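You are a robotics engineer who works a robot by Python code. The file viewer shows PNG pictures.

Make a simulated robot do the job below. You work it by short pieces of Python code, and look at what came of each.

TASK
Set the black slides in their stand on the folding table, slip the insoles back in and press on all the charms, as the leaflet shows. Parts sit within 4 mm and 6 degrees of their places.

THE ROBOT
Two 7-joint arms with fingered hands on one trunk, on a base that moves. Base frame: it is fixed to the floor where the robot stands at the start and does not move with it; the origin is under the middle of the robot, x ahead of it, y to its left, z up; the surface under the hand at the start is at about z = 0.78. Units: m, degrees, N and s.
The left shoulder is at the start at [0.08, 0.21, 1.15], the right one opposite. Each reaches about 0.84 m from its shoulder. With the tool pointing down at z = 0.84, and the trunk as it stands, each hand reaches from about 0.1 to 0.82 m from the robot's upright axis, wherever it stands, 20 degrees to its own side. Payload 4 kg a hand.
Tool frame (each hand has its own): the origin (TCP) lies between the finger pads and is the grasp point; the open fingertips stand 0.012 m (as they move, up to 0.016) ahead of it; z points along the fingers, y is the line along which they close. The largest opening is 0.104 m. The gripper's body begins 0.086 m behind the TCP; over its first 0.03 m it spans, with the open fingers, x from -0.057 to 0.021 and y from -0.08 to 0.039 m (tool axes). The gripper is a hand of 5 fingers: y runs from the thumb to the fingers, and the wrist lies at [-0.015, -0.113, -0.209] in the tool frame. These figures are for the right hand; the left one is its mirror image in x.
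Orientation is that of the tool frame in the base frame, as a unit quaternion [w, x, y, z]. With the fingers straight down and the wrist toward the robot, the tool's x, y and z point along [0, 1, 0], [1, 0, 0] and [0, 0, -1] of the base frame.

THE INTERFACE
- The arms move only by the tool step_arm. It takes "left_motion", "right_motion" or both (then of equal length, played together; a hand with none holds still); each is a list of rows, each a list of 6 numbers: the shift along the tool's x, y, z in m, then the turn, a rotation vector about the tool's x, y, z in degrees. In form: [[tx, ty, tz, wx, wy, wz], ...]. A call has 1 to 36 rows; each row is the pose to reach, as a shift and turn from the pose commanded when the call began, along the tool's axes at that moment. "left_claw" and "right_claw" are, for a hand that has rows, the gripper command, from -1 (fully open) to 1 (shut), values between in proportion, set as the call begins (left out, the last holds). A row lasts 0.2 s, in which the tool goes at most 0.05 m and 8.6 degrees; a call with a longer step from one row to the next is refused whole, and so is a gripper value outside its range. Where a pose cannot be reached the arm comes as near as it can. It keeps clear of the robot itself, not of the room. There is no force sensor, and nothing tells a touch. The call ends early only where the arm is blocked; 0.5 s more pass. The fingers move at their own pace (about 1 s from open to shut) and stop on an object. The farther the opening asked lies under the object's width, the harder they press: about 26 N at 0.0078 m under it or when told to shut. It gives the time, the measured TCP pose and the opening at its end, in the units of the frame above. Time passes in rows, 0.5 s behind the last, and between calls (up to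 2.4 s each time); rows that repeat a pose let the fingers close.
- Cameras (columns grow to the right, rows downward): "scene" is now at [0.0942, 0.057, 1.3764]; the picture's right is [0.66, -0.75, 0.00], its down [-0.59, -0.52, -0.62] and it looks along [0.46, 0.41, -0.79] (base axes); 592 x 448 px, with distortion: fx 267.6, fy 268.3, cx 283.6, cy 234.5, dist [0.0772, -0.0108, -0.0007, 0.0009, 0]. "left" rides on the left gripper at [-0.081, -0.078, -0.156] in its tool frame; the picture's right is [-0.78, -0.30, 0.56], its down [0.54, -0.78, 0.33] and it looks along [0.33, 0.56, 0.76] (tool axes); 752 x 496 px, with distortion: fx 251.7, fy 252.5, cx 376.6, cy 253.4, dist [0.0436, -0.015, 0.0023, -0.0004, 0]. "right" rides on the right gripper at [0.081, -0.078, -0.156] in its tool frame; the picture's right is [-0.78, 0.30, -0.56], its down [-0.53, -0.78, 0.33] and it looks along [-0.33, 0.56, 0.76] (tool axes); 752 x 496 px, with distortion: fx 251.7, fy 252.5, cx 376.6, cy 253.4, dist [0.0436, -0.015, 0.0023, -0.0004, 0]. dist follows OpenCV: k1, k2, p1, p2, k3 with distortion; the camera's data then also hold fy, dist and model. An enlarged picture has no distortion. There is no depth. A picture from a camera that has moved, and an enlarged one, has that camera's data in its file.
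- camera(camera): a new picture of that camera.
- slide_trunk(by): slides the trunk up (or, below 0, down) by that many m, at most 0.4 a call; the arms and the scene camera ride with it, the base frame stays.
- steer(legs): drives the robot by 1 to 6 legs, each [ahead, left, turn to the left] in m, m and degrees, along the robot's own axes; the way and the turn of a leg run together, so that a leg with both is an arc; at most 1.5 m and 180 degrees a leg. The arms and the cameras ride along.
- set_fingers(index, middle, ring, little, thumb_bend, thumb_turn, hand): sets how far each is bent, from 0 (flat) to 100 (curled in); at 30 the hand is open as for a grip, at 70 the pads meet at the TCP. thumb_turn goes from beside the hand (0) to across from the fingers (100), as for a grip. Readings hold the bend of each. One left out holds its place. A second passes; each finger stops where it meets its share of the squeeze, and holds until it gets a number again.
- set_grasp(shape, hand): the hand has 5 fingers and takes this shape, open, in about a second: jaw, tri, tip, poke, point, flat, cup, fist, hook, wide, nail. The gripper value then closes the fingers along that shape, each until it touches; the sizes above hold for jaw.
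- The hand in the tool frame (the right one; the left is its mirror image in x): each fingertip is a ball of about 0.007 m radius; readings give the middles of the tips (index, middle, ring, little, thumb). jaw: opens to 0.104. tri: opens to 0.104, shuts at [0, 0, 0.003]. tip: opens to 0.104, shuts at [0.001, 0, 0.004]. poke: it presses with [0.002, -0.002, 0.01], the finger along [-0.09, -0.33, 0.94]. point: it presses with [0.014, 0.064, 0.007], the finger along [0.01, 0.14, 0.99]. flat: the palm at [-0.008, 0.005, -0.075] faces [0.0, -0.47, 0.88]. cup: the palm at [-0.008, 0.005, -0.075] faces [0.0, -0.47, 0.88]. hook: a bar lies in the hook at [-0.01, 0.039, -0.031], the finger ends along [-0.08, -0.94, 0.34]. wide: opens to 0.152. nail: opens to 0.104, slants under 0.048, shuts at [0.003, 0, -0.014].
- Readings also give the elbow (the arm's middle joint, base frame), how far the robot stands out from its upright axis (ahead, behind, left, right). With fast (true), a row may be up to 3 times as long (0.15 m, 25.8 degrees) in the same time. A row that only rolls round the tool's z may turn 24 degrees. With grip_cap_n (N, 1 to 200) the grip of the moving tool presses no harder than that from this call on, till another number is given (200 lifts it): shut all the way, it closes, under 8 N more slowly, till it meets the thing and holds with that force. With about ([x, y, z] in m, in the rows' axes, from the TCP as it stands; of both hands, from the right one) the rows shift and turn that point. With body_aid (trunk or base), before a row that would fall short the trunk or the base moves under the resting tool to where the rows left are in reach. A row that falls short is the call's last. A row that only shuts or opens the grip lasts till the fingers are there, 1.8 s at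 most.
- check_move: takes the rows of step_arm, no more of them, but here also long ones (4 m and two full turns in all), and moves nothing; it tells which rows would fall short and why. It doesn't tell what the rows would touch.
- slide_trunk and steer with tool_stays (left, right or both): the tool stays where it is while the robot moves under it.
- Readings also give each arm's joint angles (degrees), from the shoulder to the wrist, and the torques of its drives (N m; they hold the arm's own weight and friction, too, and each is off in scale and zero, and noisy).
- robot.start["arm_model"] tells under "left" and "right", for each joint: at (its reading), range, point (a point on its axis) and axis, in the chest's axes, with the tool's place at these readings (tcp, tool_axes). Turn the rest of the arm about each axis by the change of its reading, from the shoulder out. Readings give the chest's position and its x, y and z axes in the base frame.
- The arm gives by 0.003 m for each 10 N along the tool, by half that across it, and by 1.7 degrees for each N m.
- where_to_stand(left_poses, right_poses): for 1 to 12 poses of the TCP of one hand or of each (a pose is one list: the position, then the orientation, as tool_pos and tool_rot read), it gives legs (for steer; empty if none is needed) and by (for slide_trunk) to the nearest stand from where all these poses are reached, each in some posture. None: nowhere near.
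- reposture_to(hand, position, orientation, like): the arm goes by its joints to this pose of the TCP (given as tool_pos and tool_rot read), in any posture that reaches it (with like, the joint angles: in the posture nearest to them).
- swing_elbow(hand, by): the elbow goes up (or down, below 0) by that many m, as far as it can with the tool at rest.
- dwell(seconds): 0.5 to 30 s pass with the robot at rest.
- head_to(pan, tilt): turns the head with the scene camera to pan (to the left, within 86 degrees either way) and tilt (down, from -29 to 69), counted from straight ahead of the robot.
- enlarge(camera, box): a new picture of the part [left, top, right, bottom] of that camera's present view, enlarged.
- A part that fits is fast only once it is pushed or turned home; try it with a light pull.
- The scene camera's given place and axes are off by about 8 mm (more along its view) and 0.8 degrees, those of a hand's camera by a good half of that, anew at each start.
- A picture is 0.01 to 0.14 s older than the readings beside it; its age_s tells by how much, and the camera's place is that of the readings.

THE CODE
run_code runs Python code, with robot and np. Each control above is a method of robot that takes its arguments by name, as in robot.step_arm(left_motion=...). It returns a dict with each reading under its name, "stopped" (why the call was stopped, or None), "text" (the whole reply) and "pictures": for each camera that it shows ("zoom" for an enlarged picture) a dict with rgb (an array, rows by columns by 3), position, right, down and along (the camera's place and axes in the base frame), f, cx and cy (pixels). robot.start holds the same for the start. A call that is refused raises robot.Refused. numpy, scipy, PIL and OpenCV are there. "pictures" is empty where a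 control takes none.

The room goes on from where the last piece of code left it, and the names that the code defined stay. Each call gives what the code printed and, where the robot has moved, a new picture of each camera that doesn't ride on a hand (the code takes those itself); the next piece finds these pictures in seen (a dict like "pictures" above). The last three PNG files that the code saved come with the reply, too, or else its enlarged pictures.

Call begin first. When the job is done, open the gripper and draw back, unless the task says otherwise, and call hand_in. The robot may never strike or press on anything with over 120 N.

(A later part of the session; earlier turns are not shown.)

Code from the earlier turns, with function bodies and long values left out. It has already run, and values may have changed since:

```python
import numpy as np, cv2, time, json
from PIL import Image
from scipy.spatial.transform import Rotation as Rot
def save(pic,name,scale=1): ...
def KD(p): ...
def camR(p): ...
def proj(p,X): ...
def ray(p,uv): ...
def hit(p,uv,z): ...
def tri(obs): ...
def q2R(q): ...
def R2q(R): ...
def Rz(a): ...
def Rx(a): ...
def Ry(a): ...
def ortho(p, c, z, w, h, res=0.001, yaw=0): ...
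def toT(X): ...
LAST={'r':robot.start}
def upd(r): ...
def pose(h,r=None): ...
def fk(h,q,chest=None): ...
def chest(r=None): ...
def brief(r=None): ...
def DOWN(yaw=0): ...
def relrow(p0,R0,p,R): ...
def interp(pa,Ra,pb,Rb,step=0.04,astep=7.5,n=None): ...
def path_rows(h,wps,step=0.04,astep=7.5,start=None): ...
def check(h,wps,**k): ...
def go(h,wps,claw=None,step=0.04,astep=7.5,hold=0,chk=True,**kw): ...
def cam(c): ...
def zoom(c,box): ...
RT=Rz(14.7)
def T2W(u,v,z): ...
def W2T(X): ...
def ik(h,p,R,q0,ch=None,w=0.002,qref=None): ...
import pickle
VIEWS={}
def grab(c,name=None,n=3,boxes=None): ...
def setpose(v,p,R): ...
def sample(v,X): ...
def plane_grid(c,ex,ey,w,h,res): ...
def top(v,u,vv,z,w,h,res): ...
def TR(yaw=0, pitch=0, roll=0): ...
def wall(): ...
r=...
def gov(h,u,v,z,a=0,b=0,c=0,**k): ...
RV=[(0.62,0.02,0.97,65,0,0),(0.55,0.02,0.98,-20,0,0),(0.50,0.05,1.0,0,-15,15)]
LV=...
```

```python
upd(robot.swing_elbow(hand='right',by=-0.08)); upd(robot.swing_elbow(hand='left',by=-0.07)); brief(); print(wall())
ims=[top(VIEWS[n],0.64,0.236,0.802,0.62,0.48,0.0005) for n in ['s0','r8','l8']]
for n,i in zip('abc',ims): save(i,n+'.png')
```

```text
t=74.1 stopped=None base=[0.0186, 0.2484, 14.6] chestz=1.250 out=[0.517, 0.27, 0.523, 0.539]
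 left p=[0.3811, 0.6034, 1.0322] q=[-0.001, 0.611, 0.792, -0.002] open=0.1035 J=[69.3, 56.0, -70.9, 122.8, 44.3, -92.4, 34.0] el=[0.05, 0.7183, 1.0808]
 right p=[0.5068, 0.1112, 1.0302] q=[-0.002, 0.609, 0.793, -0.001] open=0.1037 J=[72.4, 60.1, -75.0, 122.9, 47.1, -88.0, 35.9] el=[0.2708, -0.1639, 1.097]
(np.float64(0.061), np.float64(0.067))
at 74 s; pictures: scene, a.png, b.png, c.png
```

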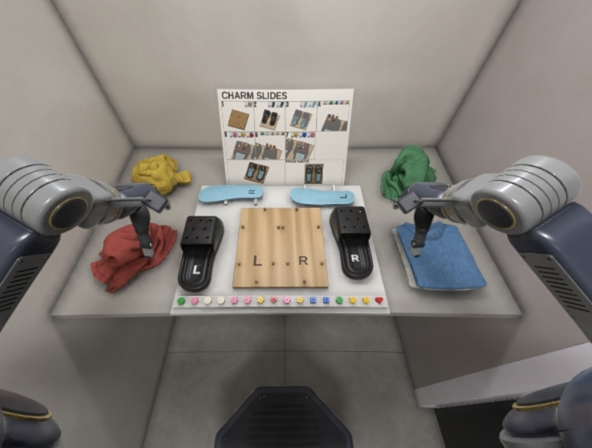

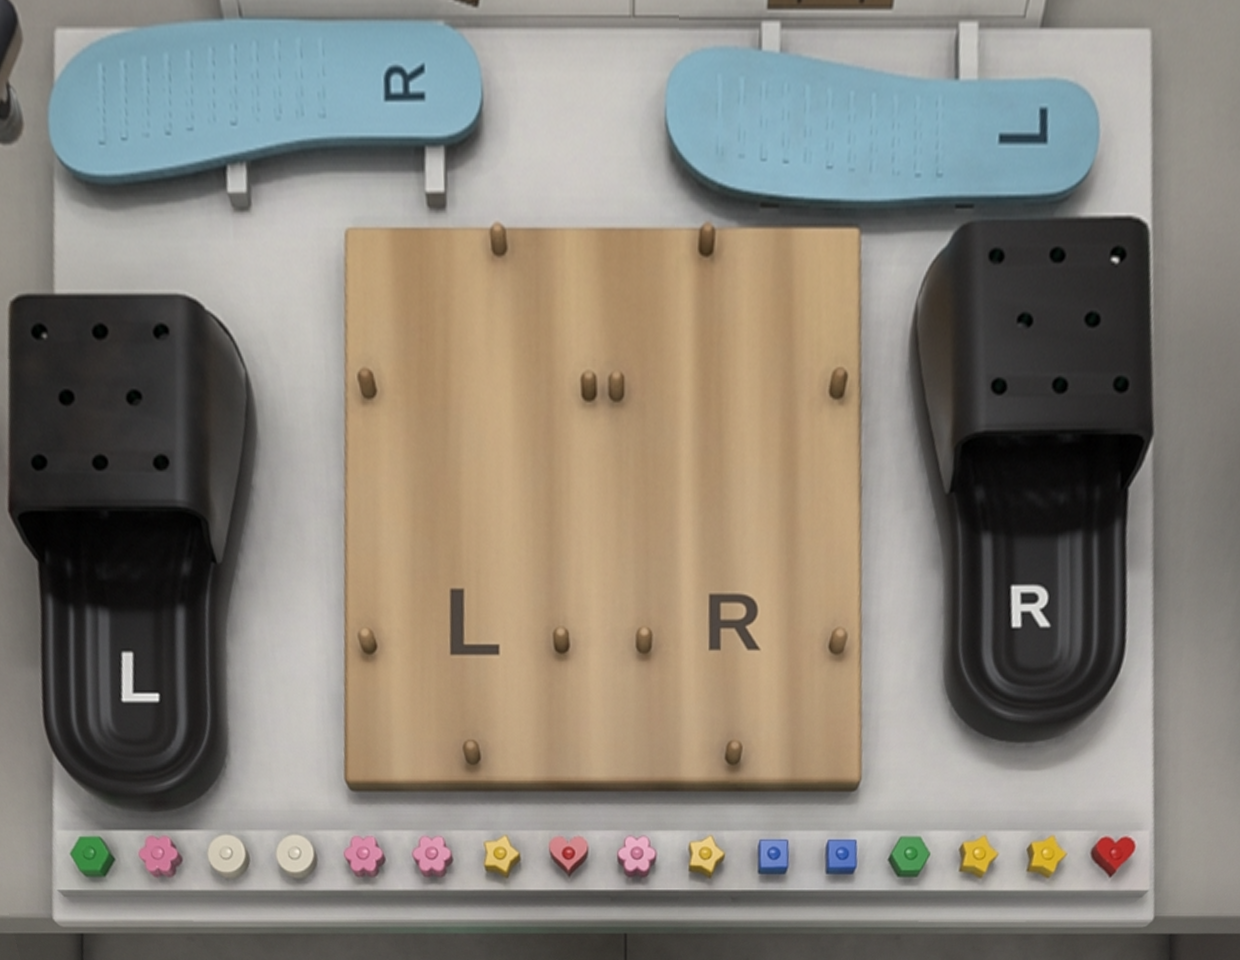

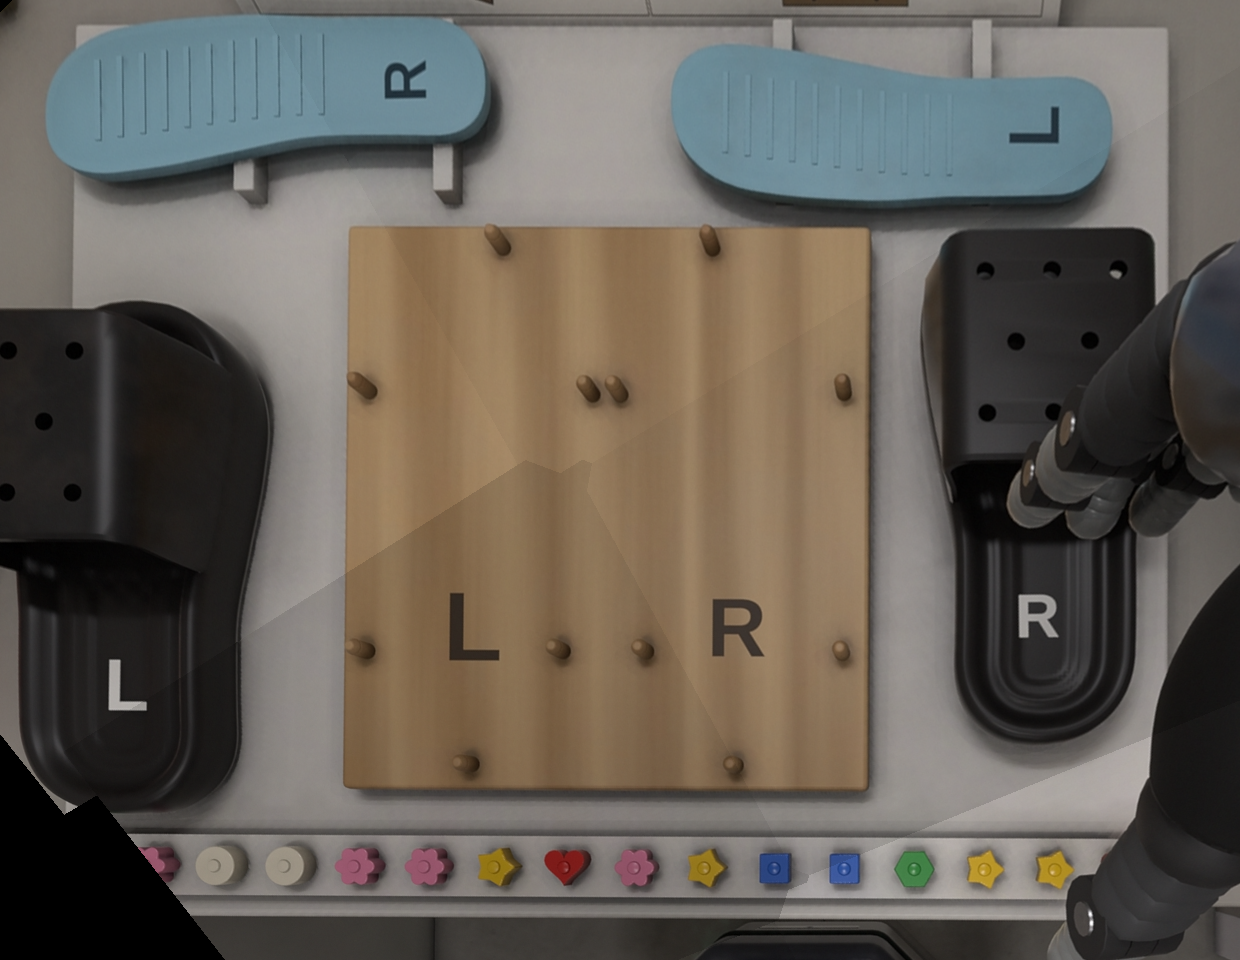

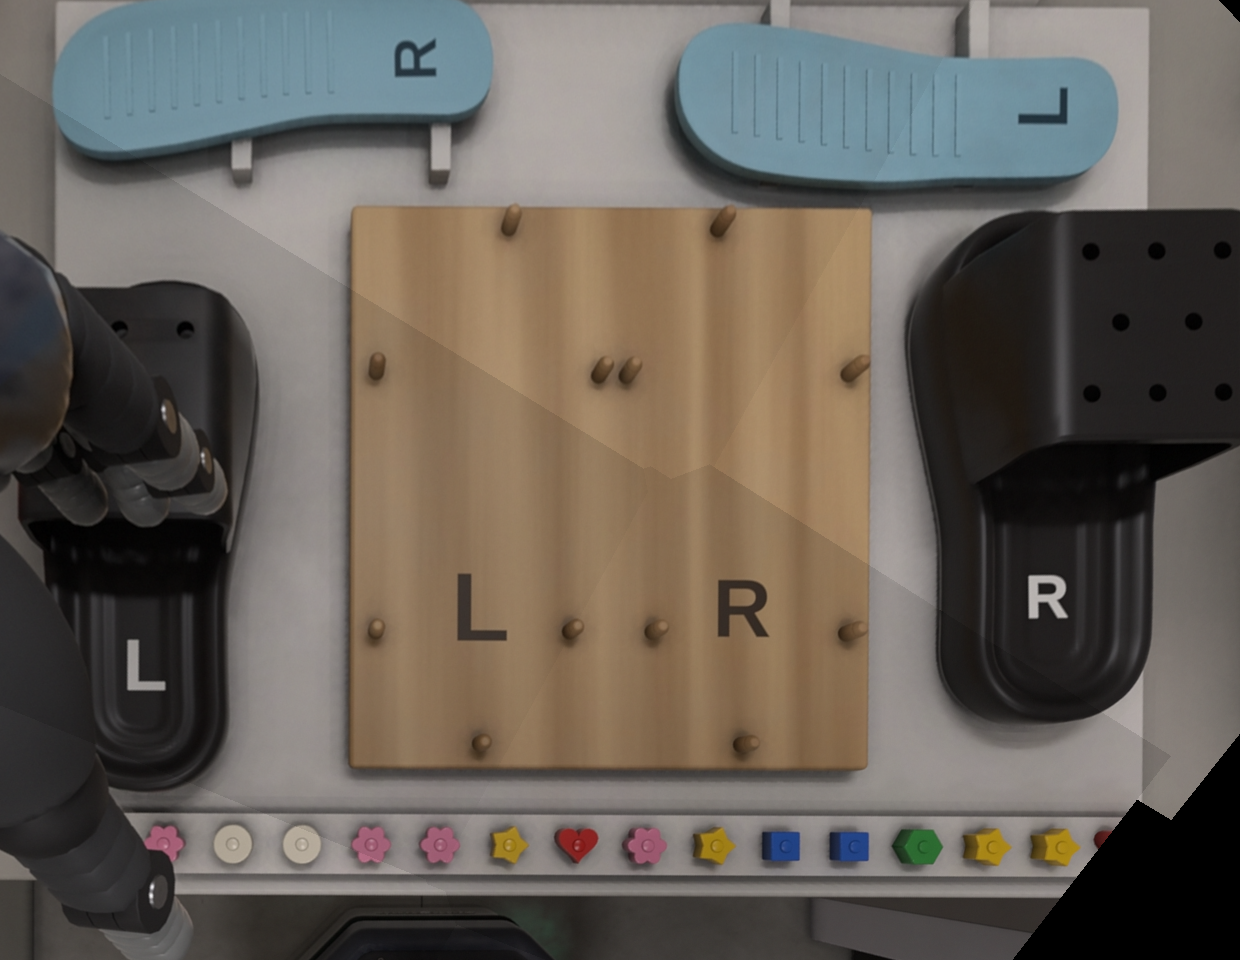

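```python
V=VIEWS
TL,e1=tri([(V['s0'],(217.5,88.5)),(V['r4'],(458,74)),(V['l4'],(168,242)),(V['r3'],(288,77))]); TRc,e2=tri([(V['s0'],(354,88.5)),(V['r4'],(599,259)),(V['l4'],(303,62)),(V['r2'],(491,128))])
print(W2T(TL),e1,W2T(TRc),e2)
FA,e=tri([(V['s0'],(313.5,174)),(V['r2'],(341,213)),(V['l2'],(550,108)),(V['r3'],(341,290))]); print(W2T(FA),e)
ex=(TRc-TL); Wd=np.linalg.norm(ex); ex/=Wd; ey=FA-TL; ey-=ex*(ey@ex); Ld=np.linalg.norm(ey); ey/=Ld
print(Wd,Ld,W2T(ex),W2T(ey))
LEAF=(TL,ex,ey)
save(np.hstack([sample(V[n],plane_grid(TL+ex*Wd/2+ey*0.13,ex,ey,0.32,0.28,0.0005)) for n in ('s0','r2')]),'a.png')
def px2T(x,y,z):
    X=T2W(0.64-(y-480)*0.0005,0.236-(x-620)*0.0005,0.802); o=V['s0']['position']; return o+(X-o)*(z-o[2])/(X[2]-o[2])
# strap heights
def px2(n,x,y): return proj(V[n],T2W(0.64-(y-480)*0.0005,0.236-(x-620)*0.0005,0.802))
for nm,o in {'Rhole':[('s0',1024,320),('r8',1016,341),('l8',1121,322)],'Lhole':[('s0',161,331),('r8',74,350),('l8',185,329)],'Rlet':[('s0',1030,605),('r8',1037,616),('l8',1047,596)],'Llet':[('s0',122,700),('r8',109,709),('l8',128,689)],'stL':[('s0',451,654),('r8',450,659),('l8',458,639)],'heart':[('s0',568,853),('r8',565,867),('l8',577,845)],'insL':[('s0',1046,143),('r8',1057,142),('l8',1066,124)]}.items():
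    X,e=tri([(V[n],px2(n,x,y)) for n,x,y in o]); print(nm,W2T(X),np.round(e,4))
```

```text
[1.0312 0.4302 1.0432] [0.005219179119465354, 0.0007052525288671859, 0.005109417965912277, 0.002113694688653773] [1.0102 0.0228 1.0489] [0.0031990124267447166, 0.003984246847634894, 0.0037222823708452403, 0.00362523791617035]
[0.8943 0.1277 0.8322] [0.005064546239591487, 0.002708365216695794, 0.009220943068542311, 0.004020317389862564]
0.40795080241266946 0.24701802542153925 [-0.0515 -0.9986  0.0139] [-0.4906  0.0131 -0.8713]
Rhole [0.6775 0.0477 0.8585] [0.0034 0.0035 0.0043]
Lhole [0.6705 0.4438 0.8629] [0.0032 0.0023 0.0054]
Rlet [0.575  0.0302 0.8079] [0.0025 0.0048 0.0051]
Llet [0.5279 0.481  0.8112] [0.0025 0.0038 0.0061]
stL [0.5537 0.3192 0.8053] [0.0024 0.0038 0.006 ]
heart [0.4519 0.2606 0.8087] [0.0015 0.005  0.0059]
insL [0.8082 0.0206 0.806 ] [0.004  0.0033 0.0046]
at 74 s; pictures: a.png
```

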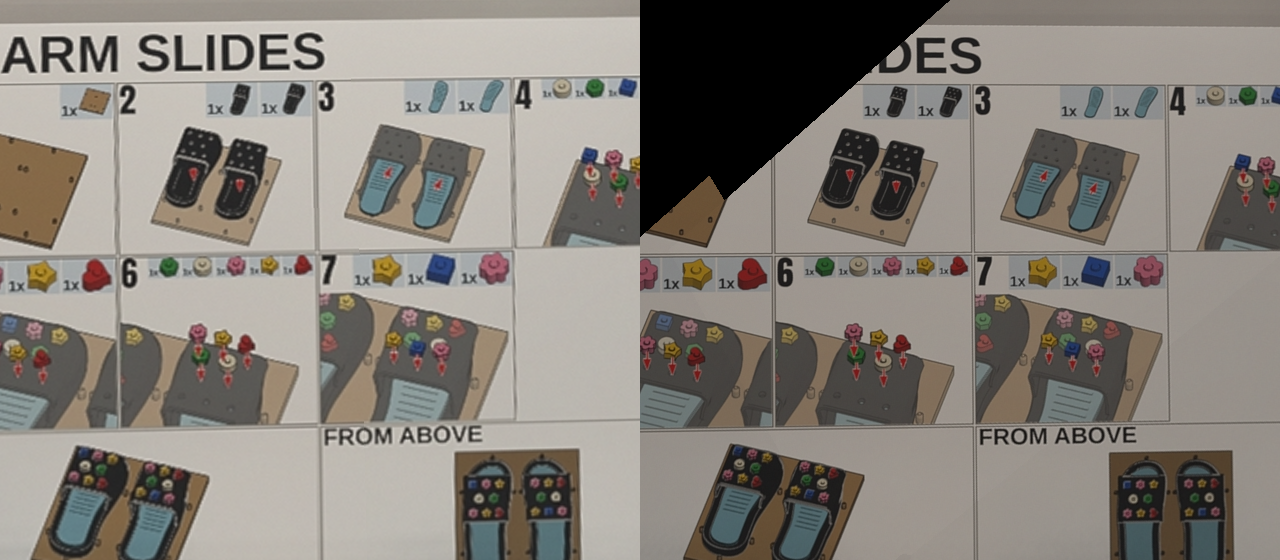

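```python
lib6 = r'''
from scipy.sparse import lil_matrix
def gray(im):
    g=cv2.cvtColor(im,cv2.COLOR_RGB2GRAY).astype(np.float32)
    return np.log(g+12)
def subpk(m):
    j,i=np.unravel_index(np.argmax(m),m.shape); s=float(m[j,i]); di=dj=0
    if 0<i<m.shape[1]-1 and 0<j<m.shape[0]-1:
        di=0.5*(m[j,i-1]-m[j,i+1])/(m[j,i-1]-2*s+m[j,i+1]-1e-12); dj=0.5*(m[j-1,i]-m[j+1,i])/(m[j-1,i]-2*s+m[j+1,i]-1e-12)
    else: s=-1
    return i+di,j+dj,s
def bp(g,res):
    return cv2.GaussianBlur(g,(0,0),0.0004/res)-cv2.GaussianBlur(g,(0,0),0.004/res)
def match(v,L,search,res=0.0003):
    w,h=L['size']; n=int(search/res)
    uv=proj(v,L['X']); H,W=v['rgb'].shape[:2]
    if not(5<uv[0]<W-5 and 5<uv[1]<H-5): return None
    T=L['T']; th,tw=T.shape
    im=sample(v,plane_grid(L['X'],L['ex'],L['ey'],(tw+2*n)*res,(th+2*n)*res,res))
    m=cv2.matchTemplate(bp(gray(im),res),T,cv2.TM_CCOEFF_NORMED)
    i,j,s=subpk(m)
    X=L['X']+(i-n)*res*L['ex']+(j-n)*res*L['ey']
    c=camR(v).T@(X-v['position'])
    return c/np.linalg.norm(c),s,X
def mktemp(L,res=0.0003):
    w,h=L['size']; m=40; tw=int(w/res); th=int(h/res)
    im=sample(VIEWS[L['ref']],plane_grid(L['X'],L['ex'],L['ey'],(tw+2*m)*res,(th+2*m)*res,res))
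    L['T']=bp(gray(im),res)[m:-m,m:-m].copy(); L['im']=im[m:-m,m:-m]
def applyc(p,R,x):
    return p+R@x[:3], R@Rot.from_rotvec(x[3:]).as_matrix()
'''
open('lib6.py','w').write(lib6); exec(lib6)
LM={}
EX,EY=-RT[:,1],-RT[:,0]
def addlm(n,X,size,ref='s0',ex=EX,ey=EY): LM[n]=dict(X=np.array(X),size=size,ref=ref,ex=np.array(ex),ey=np.array(ey))
addlm('stL',px2T(473,622,0.803),(0.036,0.044)); addlm('stR',px2T(733,622,0.803),(0.036,0.04))
addlm('inR',px2T(405,83,0.807),(0.03,0.028)); addlm('inL',px2T(1023,126,0.807),(0.034,0.028))
addlm('slL',px2T(139,678,0.809),(0.026,0.032)); addlm('slR',px2T(1030,605,0.809),(0.026,0.03))
addlm('hoL',px2T(100,397,0.86),(0.068,0.072)); addlm('hoR',px2T(1058,320,0.86),(0.068,0.072))
for k in range(16): addlm('c%d'%k,px2T(90.5+k*68.25,853.5,0.809),(0.022,0.022))
TL,ex,ey=LEAF
def leafpt(x,y): return TL+ex*Wd/2+ey*0.13+ex*(x-320)*0.0005+ey*(y-280)*0.0005
for i,(x,y) in enumerate([(40,52),(180,52),(280,52),(110,110),(270,110),(460,105),(570,95),(215,185),(410,185),(610,175),(60,280),(220,270),(430,270),(215,355),(420,350),(400,437),(110,490),(515,490)]):
    addlm('f%d'%i,leafpt(x,y),(0.036,0.03),ex=ex,ey=ey)
names=list(VIEWS); cams=['scene','left','right']
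MOUNT={c:np.zeros(6) for c in cams}; VC={n:np.zeros(6) for n in names}
def runba(search,thr):
    for L in LM.values(): mktemp(L)
    obs=[]
    for n in names:
        for k,L in LM.items():
            m=match(VIEWS[n],L,search if k[0] not in 'ch' else min(search,0.011))
            if m is not None and m[1]>(thr if k[0]!='c' else thr-0.1): obs.append((n,k,m[0],m[1]))
    keys=list(LM); ni={n:i for i,n in enumerate(names)}; ki={k:i for i,k in enumerate(keys)}
    oi=np.array([ni[o[0]] for o in obs]); ok=np.array([ki[o[1]] for o in obs]); od=np.array([o[2] for o in obs])
    sig=np.array([0.0006 if o[1][0]=='c' else 0.00015 for o in obs])
    def unpack(x):
        M=x[:18].reshape(3,6); C=x[18:18+6*len(names)].reshape(-1,6); X=x[18+6*len(names):].reshape(-1,3)
        Ps=[];Rs=[]
        for n in names:
            v=VIEWS[n]; p,R=applyc(v['pos0'],v['R0'],C[ni[n]]); p,R=applyc(p,R,M[cams.index(v['cam'])]); Ps.append(p); Rs.append(R)
        return M,C,X,np.array(Ps),np.array(Rs)
    X0=np.array([LM[k]['X'] for k in keys])
    def resid(x):
        M,C,X,Ps,Rs=unpack(x)
        c=np.einsum('nji,nj->ni',Rs[oi],X[ok]-Ps[oi]); return np.cross(c,od)
    W=np.ones(len(obs))
    def f(x):
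        M,C,X,Ps,Rs=unpack(x)
        return np.r_[(resid(x)*(W/sig)[:,None]).ravel(),(M/np.r_[[0.006]*3,[0.012]*3]).ravel(),(C/np.r_[[0.0007]*3,[0.0025]*3]).ravel(),((X-X0)/0.05).ravel()]
    x=np.r_[np.array([MOUNT[c] for c in cams]).ravel(),np.array([VC[n] for n in names]).ravel(),X0.ravel()]
    e=np.linalg.norm(resid(x),axis=1)
    for it in range(7):
        s=np.maximum(sig*2,0.004/2**it); W=1/np.sqrt(1+(e/s)**2)*(sig*2/s)**0.5 if it else np.full(len(obs),0.05)
        F=f(x); J=np.array([(f(x+1e-6*np.eye(len(x))[i])-F)/1e-6 for i in range(len(x))]).T
        x=x-np.linalg.lstsq(J,F,rcond=None)[0]; e=np.linalg.norm(resid(x),axis=1)
        if it>=4: W=1/(1+(e/s)**2)
    M,C,X,Ps,Rs=unpack(x)
    for i,c in enumerate(cams): MOUNT[c]=M[i].copy()
    for n in names: VC[n]=C[ni[n]].copy(); setpose(VIEWS[n],Ps[ni[n]],Rs[ni[n]])
    for k in keys: LM[k]['X']=X[ki[k]].copy(); LM[k]['n']=int(np.sum((ok==ki[k])&(e<0.001)))
    print(len(obs),'median err mm',np.median(e)*1000,'n>1mm',(e>0.001).sum())
    for c in cams: print(c,MOUNT[c][:3]*1000,np.degrees(MOUNT[c][3:]))
    # refit leaflet plane
    P=np.array([LM[k]['X'] for k in keys if k[0]=='f']); nrm=np.linalg.svd(P-P.mean(0))[2][2]
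    ex=np.cross(nrm,[0,0,1.]); ex/=np.linalg.norm(ex); ex*=np.sign(ex@EX); ey=np.cross(nrm,ex); ey*=-np.sign(ey[2])
    for k in keys:
        if k[0]=='f': LM[k]['ex']=ex; LM[k]['ey']=ey
    return obs,e
t0=time.time(); obs,e=runba(0.02,0.6); print(time.time()-t0)
```

```text
445 median err mm 0.05239838475370051 n>1mm 7
scene [-0.591   0.299  -2.9026] [0.2909 0.3828 0.4092]
left [-1.4527  1.4409 -2.1029] [-0.1772  0.3793  0.3051]
right [ 0.7    -1.3403  3.0462] [0.2898 0.1341 0.3089]
36.61875915527344
at 74 s; pictures: none, as the robot has not moved
```

```python
obs,e=runba(0.003,0.65)
for k,L in LM.items(): print(k,W2T(L['X']),L['n'])
for n in names: print(n,W2T(VIEWS[n]['R0']@VC[n][:3])*1000,np.degrees(VC[n][3:]))
print(W2T(LM['f0']['ex']),W2T(LM['f0']['ey']))
L=LM['f17']
save(np.hstack([sample(V[n],plane_grid(L['X']-L['ey']*0.0,L['ex'],L['ey'],0.075,0.08,0.00012)) for n in ('r2','l2')]),'a.png')
```

```text
429 median err mm 0.038466746351815795 n>1mm 1
scene [-0.5176  0.3213 -3.0019] [0.2972 0.3815 0.4057]
left [-1.4412  1.4832 -2.0682] [-0.1687  0.3739  0.3034]
right [ 0.6474 -1.2614  3.1057] [0.3009 0.1501 0.3104]
stL [0.571  0.3051 0.8067] 15
stR [0.5701 0.1753 0.8069] 15
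inR [0.8388 0.3362 0.8098] 16
inL [0.8144 0.0284 0.8101] 14
slL [0.542  0.4706 0.8116] 10
slR [0.5743 0.0283 0.8121] 11
hoL [0.6444 0.4693 0.8621] 11
hoR [0.6754 0.0298 0.8625] 13
c0 [0.4577 0.4976 0.8062] 5
c1 [0.456  0.462  0.8096] 4
c2 [0.4548 0.4279 0.8104] 10
c3 [0.4544 0.3941 0.8104] 10
c4 [0.4541 0.3604 0.8093] 6
c5 [0.4536 0.3265 0.809 ] 6
c6 [0.4532 0.2925 0.8094] 7
c7 [0.4572 0.259  0.8019] 1
c8 [0.4525 0.2246 0.809 ] 9
c9 [0.4523 0.191  0.8093] 10
c10 [0.453  0.1563 0.8087] 3
c11 [0.4533 0.1224 0.8061] 5
c12 [0.4535 0.0883 0.8042] 8
c13 [0.4515 0.0552 0.8098] 6
c14 [0.4511 0.0214 0.81  ] 4
c15 [ 0.4526 -0.0146  0.8039] 5
f0 [1.0293 0.3592 1.0327] 12
f1 [1.0283 0.289  1.0323] 11
f2 [1.0275 0.2383 1.0316] 12
f3 [1.0141 0.3247 1.007 ] 12
f4 [1.0128 0.2439 1.0062] 12
f5 [1.0125 0.1471 1.0073] 12
f6 [1.0142 0.0906 1.0112] 11
f7 [0.9942 0.2724 0.9735] 13
f8 [0.9925 0.1734 0.9723] 14
f9 [0.9933 0.0707 0.9754] 9
f10 [0.9717 0.3509 0.9334] 10
f11 [0.9728 0.2705 0.9365] 13
f12 [0.9708 0.164  0.9351] 12
f13 [0.9513 0.2737 0.8993] 13
f14 [0.9505 0.1698 0.8999] 14
f15 [0.9285 0.1808 0.8617] 14
f16 [0.9183 0.3275 0.8413] 15
f17 [0.9139 0.1227 0.8374] 15
s0 [-0.027   0.0071  0.031 ] [0.0129 0.0166 0.0176]
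r0 [ 0.6901  0.1019 -0.6826] [ 0.0874 -0.0224 -0.0362]
l0 [ 0.1037  0.364  -0.4864] [0.0049 0.0395 0.0223]
r1 [0.3902 0.4711 0.9676] [ 0.0277 -0.0527  0.0495]
r2 [-0.2686  0.0601  0.6418] [ 0.032   0.0751 -0.0603]
r3 [ 0.3472 -0.2537 -0.2633] [-0.0921 -0.0302 -0.0165]
r4 [-0.0936  0.1111 -0.6276] [-0.1493 -0.0391 -0.0164]
r5 [ 0.2562 -0.281   0.77  ] [0.025 0.049 0.036]
r6 [-0.6313 -0.603  -0.0768] [ 0.0416 -0.02   -0.0351]
r7 [-0.0046 -0.0579 -0.1709] [-0.0184  0.0033  0.0543]
r8 [-0.1899 -0.2062 -0.5516] [0.0591 0.0436 0.0382]
l1 [ 0.044   0.4008 -0.1429] [-0.0743  0.0566  0.081 ]
l2 [ 0.3828 -0.2033  0.0796] [ 0.0381 -0.0091 -0.0249]
l3 [-0.8773  0.624   0.3051] [-0.0519 -0.038  -0.018 ]
l4 [0.2816 0.002  0.5664] [-0.0512  0.0664  0.1009]
l5 [-0.2029 -0.0139 -0.6417] [ 0.0176  0.0064 -0.0599]
l6 [-0.3761  0.2261  0.7028] [ 0.0534 -0.0615 -0.0201]
l7 [ 0.526   0.2128 -0.1752] [-0.0012 -0.0601 -0.0595]
l8 [-0.3511 -0.9619 -0.2448] [ 0.0574  0.016  -0.0088]
[-0.0101 -0.9999  0.    ] [-0.5008  0.005  -0.8655]
at 74 s; pictures: a.png
```

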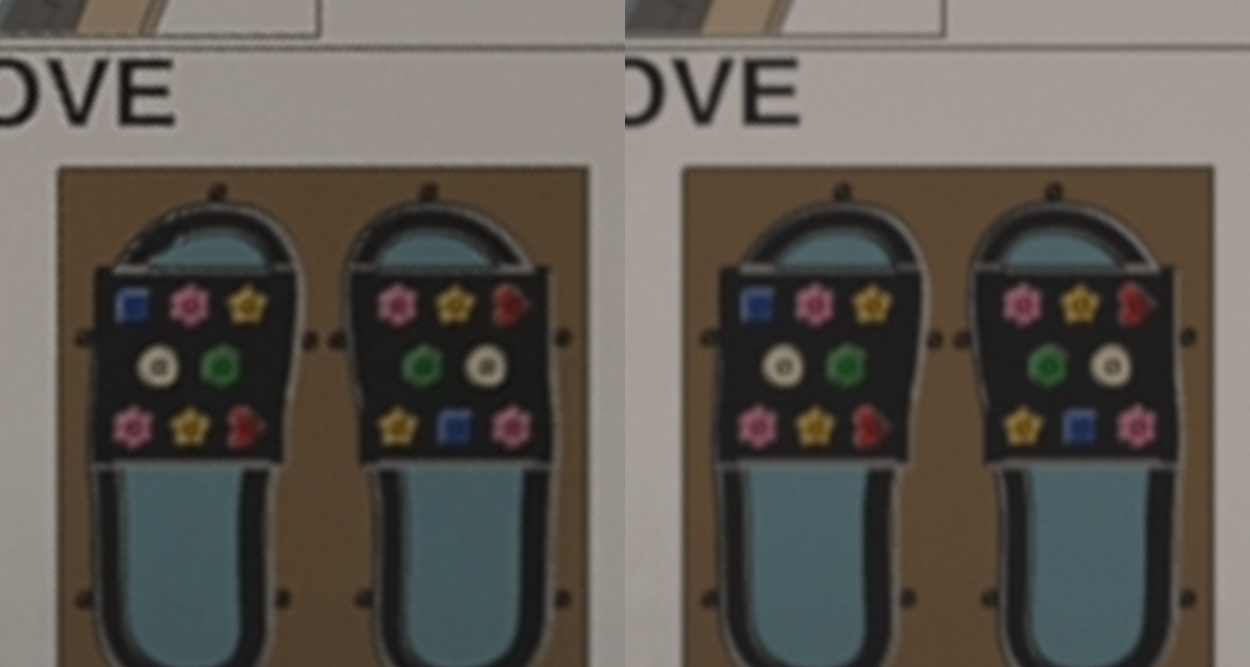

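```python
RT=Rz(14.15); EX,EY=-RT[:,1],-RT[:,0]
for k,L in LM.items():
    if k[0]!='f': L['ex'],L['ey']=EX,EY
from PIL import ImageDraw
def topg(v,u,vv,z,w,h,res,gam=1.0,grid=0.01,lab=2):
    im=top(v,u,vv,z,w,h,res)
    if gam!=1: im=(255*(im/255.)**gam).astype(np.uint8)
    I=Image.fromarray(im); d=ImageDraw.Draw(I); H,W=im.shape[:2]
    for k in range(int(np.ceil((vv-w/2)/grid)),int(np.floor((vv+w/2)/grid))+1):
        x=(W-1)/2-(k*grid-vv)/res; d.line([x,0,x,6],fill=(255,255,0))
        if k%lab==0: d.text((x-9,7),'%d'%round(k*grid*1000),fill=(255,255,0))
        for j in range(int(np.ceil((u-h/2)/grid)),int(np.floor((u+h/2)/grid))+1):
            y=(H-1)/2-(j*grid-u)/res; d.point([(x,y),(x+1,y),(x,y+1),(x-1,y),(x,y-1)],fill=(0,255,255))
    for j in range(int(np.ceil((u-h/2)/grid)),int(np.floor((u+h/2)/grid))+1):
        y=(H-1)/2-(j*grid-u)/res; d.line([0,y,6,y],fill=(255,255,0))
        if j%lab==0: d.text((8,y-5),'%d'%round(j*grid*1000),fill=(255,255,0))
    return np.array(I)
for k in ['stL','stR','inR','inL','slL','slR','hoL','hoR']: print(k,W2T(LM[k]['X']))
save(np.hstack([topg(V[n],0.63,0.245,0.8068,0.28,0.30,0.0004) for n in ('r8','l8')]),'a.png')
save(np.hstack([topg(V[n],0.645,0.04,0.815,0.14,0.29,0.0003,0.6) for n in ('r7','r6','l6')]),'b.png')
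save(np.hstack([topg(V[n],0.61,0.47,0.815,0.14,0.29,0.0003,0.6) for n in ('l7','l6','r4')]),'c.png')
```

```text
stL [0.568  0.3106 0.8067]
stR [0.5684 0.1807 0.8069]
inR [0.8355 0.3442 0.8098]
inL [0.8141 0.0362 0.8101]
slL [0.5374 0.4758 0.8116]
slR [0.574  0.0338 0.8121]
hoL [0.6398 0.4755 0.8621]
hoR [0.6751 0.0363 0.8625]
at 74 s; pictures: a.png, b.png, c.png
```

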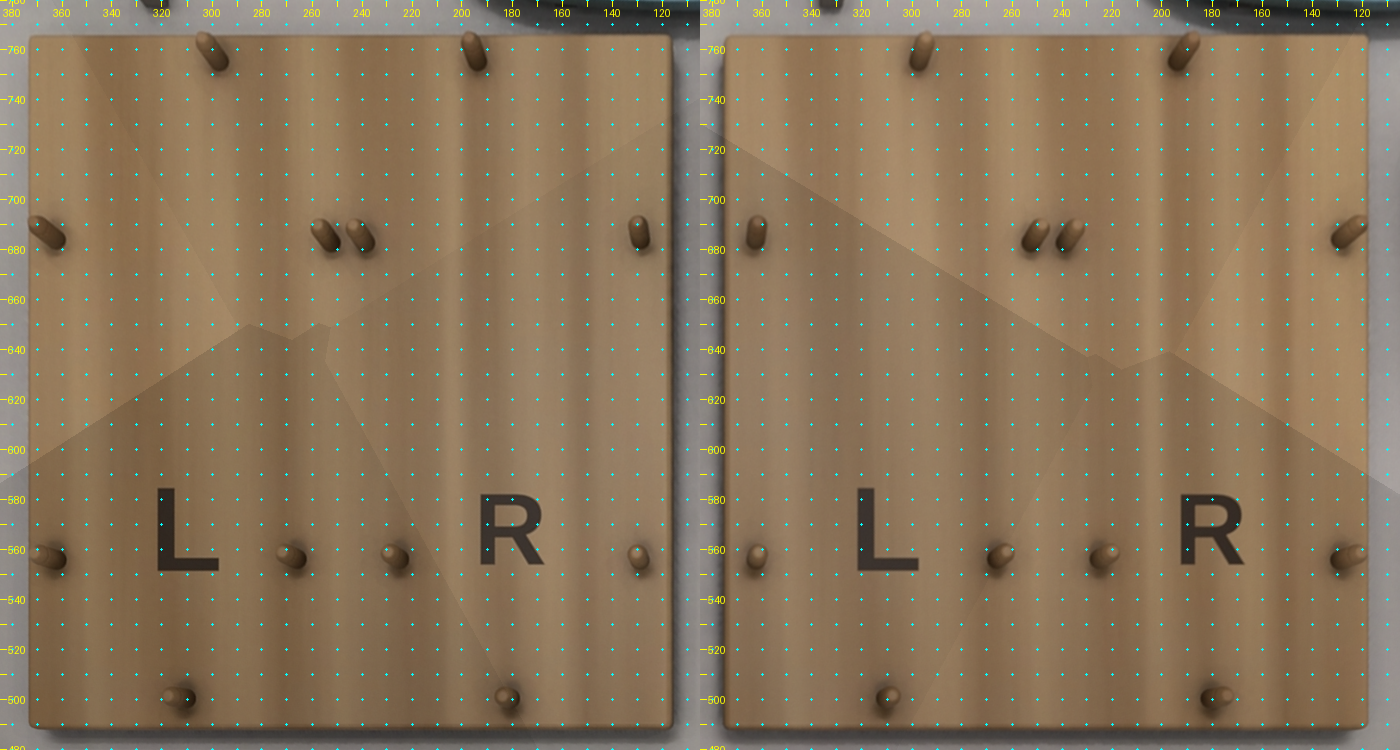

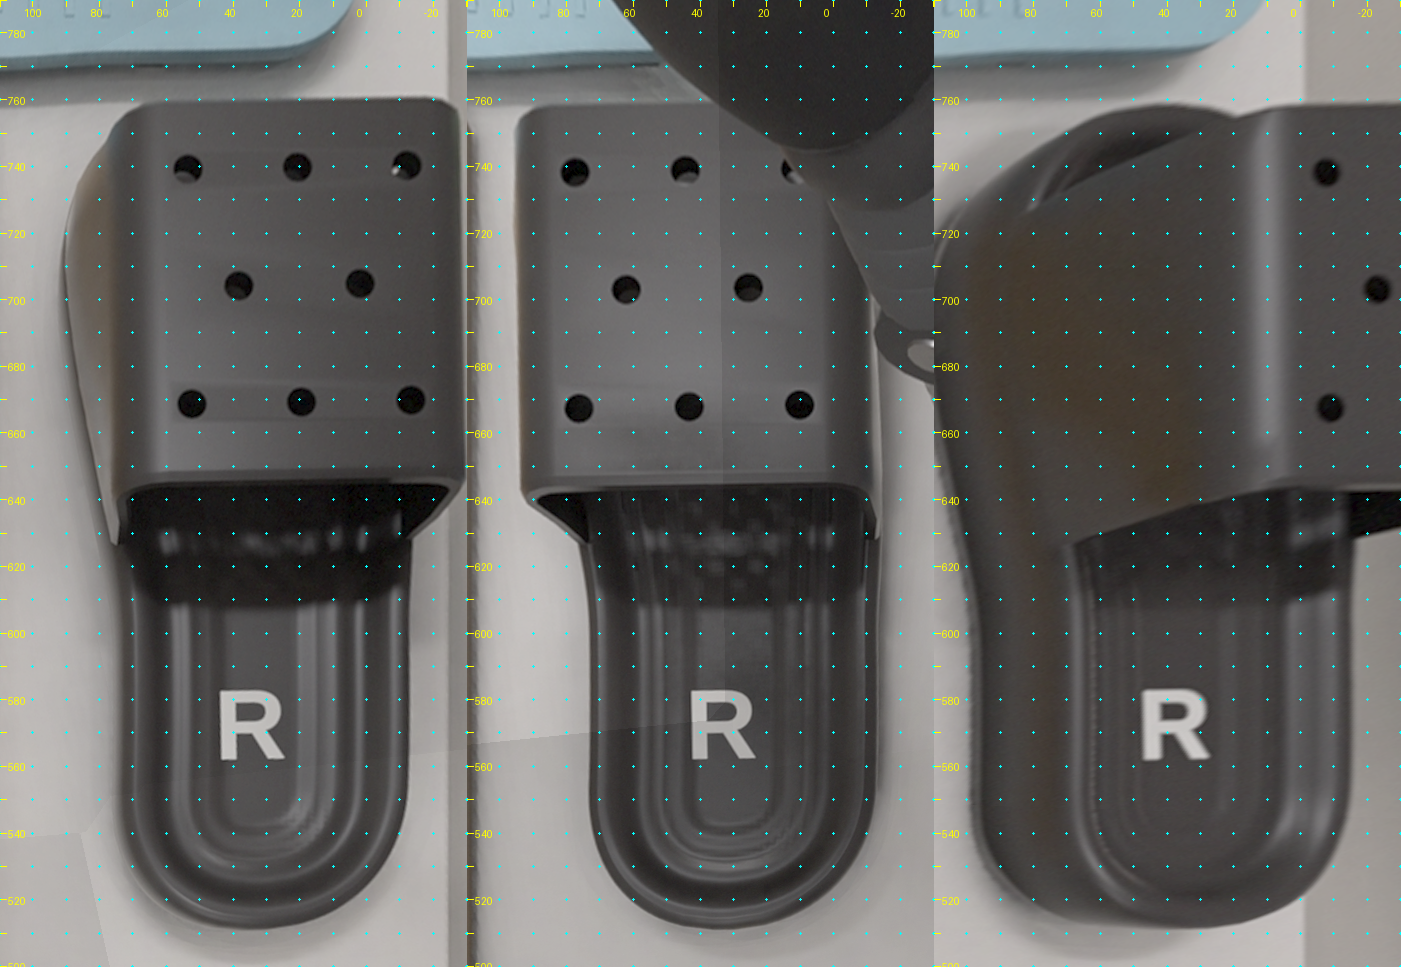

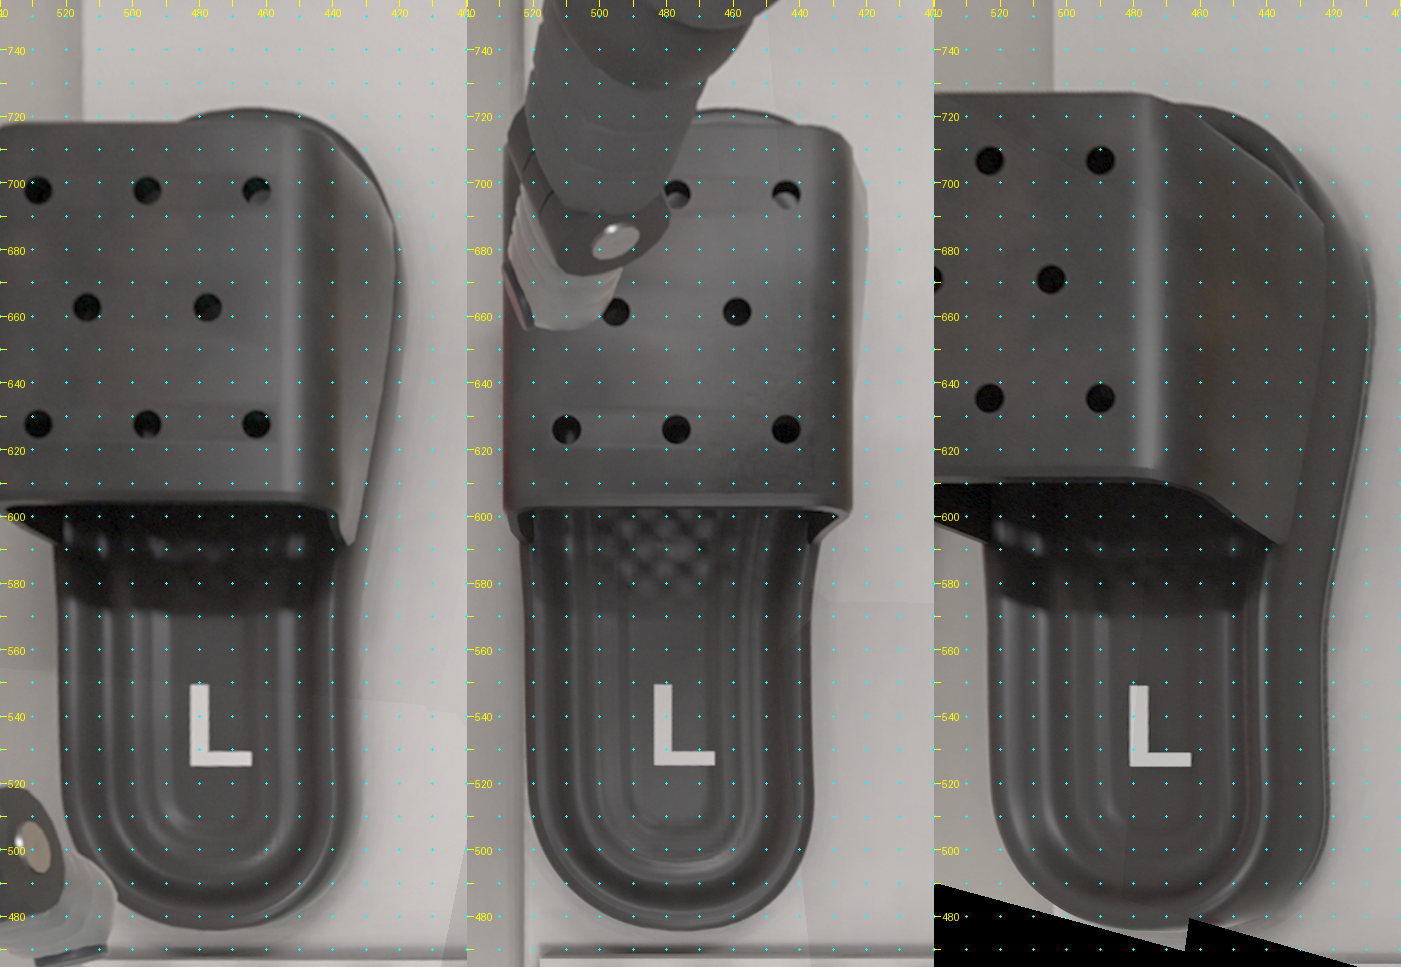

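```python
HM={}
for h in ('left','right'):
    ts=[];Rs=[]
    for n in names:
        v=V[n]
        if v['cam']!=h: continue
        p,R=pose(h,v['read']); ts.append(R.T@(v['position']-p)); Rs.append(R.T@camR(v))
    t=np.mean(ts,0); Rm=Rot.from_matrix(np.array(Rs)).mean().as_matrix(); HM[h]=(t,Rm)
    print(h,t,np.std(ts,0)*1000,np.std([Rot.from_matrix(Rm.T@R).as_rotvec(degrees=True) for R in Rs],0))
    t0=np.mean([pose(h,V[n]['read'])[1].T@(V[n]['pos0']-pose(h,V[n]['read'])[0]) for n in names if V[n]['cam']==h],0); print(' nominal',t0)
def toolfromcam(v):
    t,Rm=HM[v['cam']]; R=camR(v)@Rm.T; return v['position']-R@t,R
for n in names[1:]:
    v=V[n]; p,R=toolfromcam(v); p1,R1=pose(v['cam'],v['read']); print(n,W2T(p1-p)*1000,Rot.from_matrix(R.T@R1).as_rotvec(degrees=True))
# side views of the slides
def side(v,u,vv,z,w,h,res,gam=0.6):
    im=sample(v,plane_grid(T2W(u,vv,z),RT[:,0],[0,0,-1],w,h,res)); im=(255*(im/255.)**gam).astype(np.uint8)
    I=Image.fromarray(im); d=ImageDraw.Draw(I); H,W=im.shape[:2]
    for j in range(int(np.ceil((z-h/2)/.01)),int(np.floor((z+h/2)/.01))+1):
        y=(H-1)/2-(j*.01-z)/res; d.text((2,y-5),'%d'%(j*10),fill=(255,255,0))
        for k in range(int(np.ceil((u-w/2)/.01)),int(np.floor((u+w/2)/.01))+1):
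            x=(W-1)/2+(k*.01-u)/res; d.point([(x,y),(x+1,y),(x,y+1),(x-1,y),(x,y-1)],fill=(0,255,255))
            if k%2==0: d.text((x-9,2),'%d'%(k*10),fill=(255,255,0))
    return np.array(I)
save(np.vstack([side(V['r6'],0.60,0.437,0.83,0.28,0.11,0.00022),side(V['l6'],0.635,0.073,0.83,0.28,0.11,0.00022)]),'a.png')
save(np.vstack([topg(V[n],0.82,vv,0.810,0.26,0.13,0.00035) for n,vv in (('l2',0.42),('r2',0.42))]),'b.png')
save(np.vstack([topg(V[n],0.82,vv,0.810,0.26,0.13,0.00035) for n,vv in (('l2',0.11),('r2',0.11))]),'c.png')
```

```text
left [-0.0793 -0.0792 -0.1579] [0.4863 0.7202 0.7147] [0.0637 0.0516 0.0581]
 nominal [-0.0806 -0.0773 -0.156 ]
right [ 0.0803 -0.0741 -0.1541] [0.7362 0.5849 0.4642] [0.0556 0.0706 0.0628]
 nominal [ 0.0811 -0.077  -0.1556]
r0 [ 0.2782 -0.5619  0.5568] [-0.0009  0.0511 -0.0231]
l0 [ 0.2683 -0.2801  0.9943] [-0.0778 -0.0419 -0.0102]
r1 [ 0.1355 -0.929  -0.3237] [-0.0327  0.1029 -0.0425]
r2 [0.0133 0.1544 0.491 ] [-0.0357  0.1387 -0.0357]
r3 [ 0.1084  0.0752 -0.1484] [-0.0319  0.0377  0.0323]
r4 [-0.8639  0.1617  0.4276] [ 0.0175 -0.2018 -0.0446]
r5 [-0.8421 -0.0296 -0.8809] [ 0.0482 -0.0989  0.0284]
r6 [-1.1315 -0.2659  0.0477] [ 0.0293  0.0334 -0.0174]
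r7 [ 1.2017 -0.7487 -0.1909] [-0.014  -0.0218  0.0532]
r8 [-0.0166 -0.4484 -0.153 ] [ 0.0202 -0.0413  0.0496]
l1 [ 0.1399 -0.315  -0.9892] [-0.073  -0.0251 -0.0365]
l2 [ 0.6479 -0.55    1.0517] [0.1279 0.028  0.0826]
l3 [-1.3082  0.1014 -1.3135] [ 0.0325 -0.0361 -0.0368]
l4 [0.3033 0.2724 0.2102] [ 0.0798 -0.0503  0.0008]
l5 [-0.3996 -0.3375 -0.7372] [ 0.0172  0.0442 -0.08  ]
l6 [ 0.9781 -0.2677  0.2393] [-0.0485  0.0328 -0.0402]
l7 [ 0.0513  0.595  -0.6853] [-0.0757 -0.0284  0.1119]
l8 [-0.3135  0.2027  0.4473] [0.0176 0.0768 0.0083]
at 74 s; pictures: a.png, b.png, c.png
```

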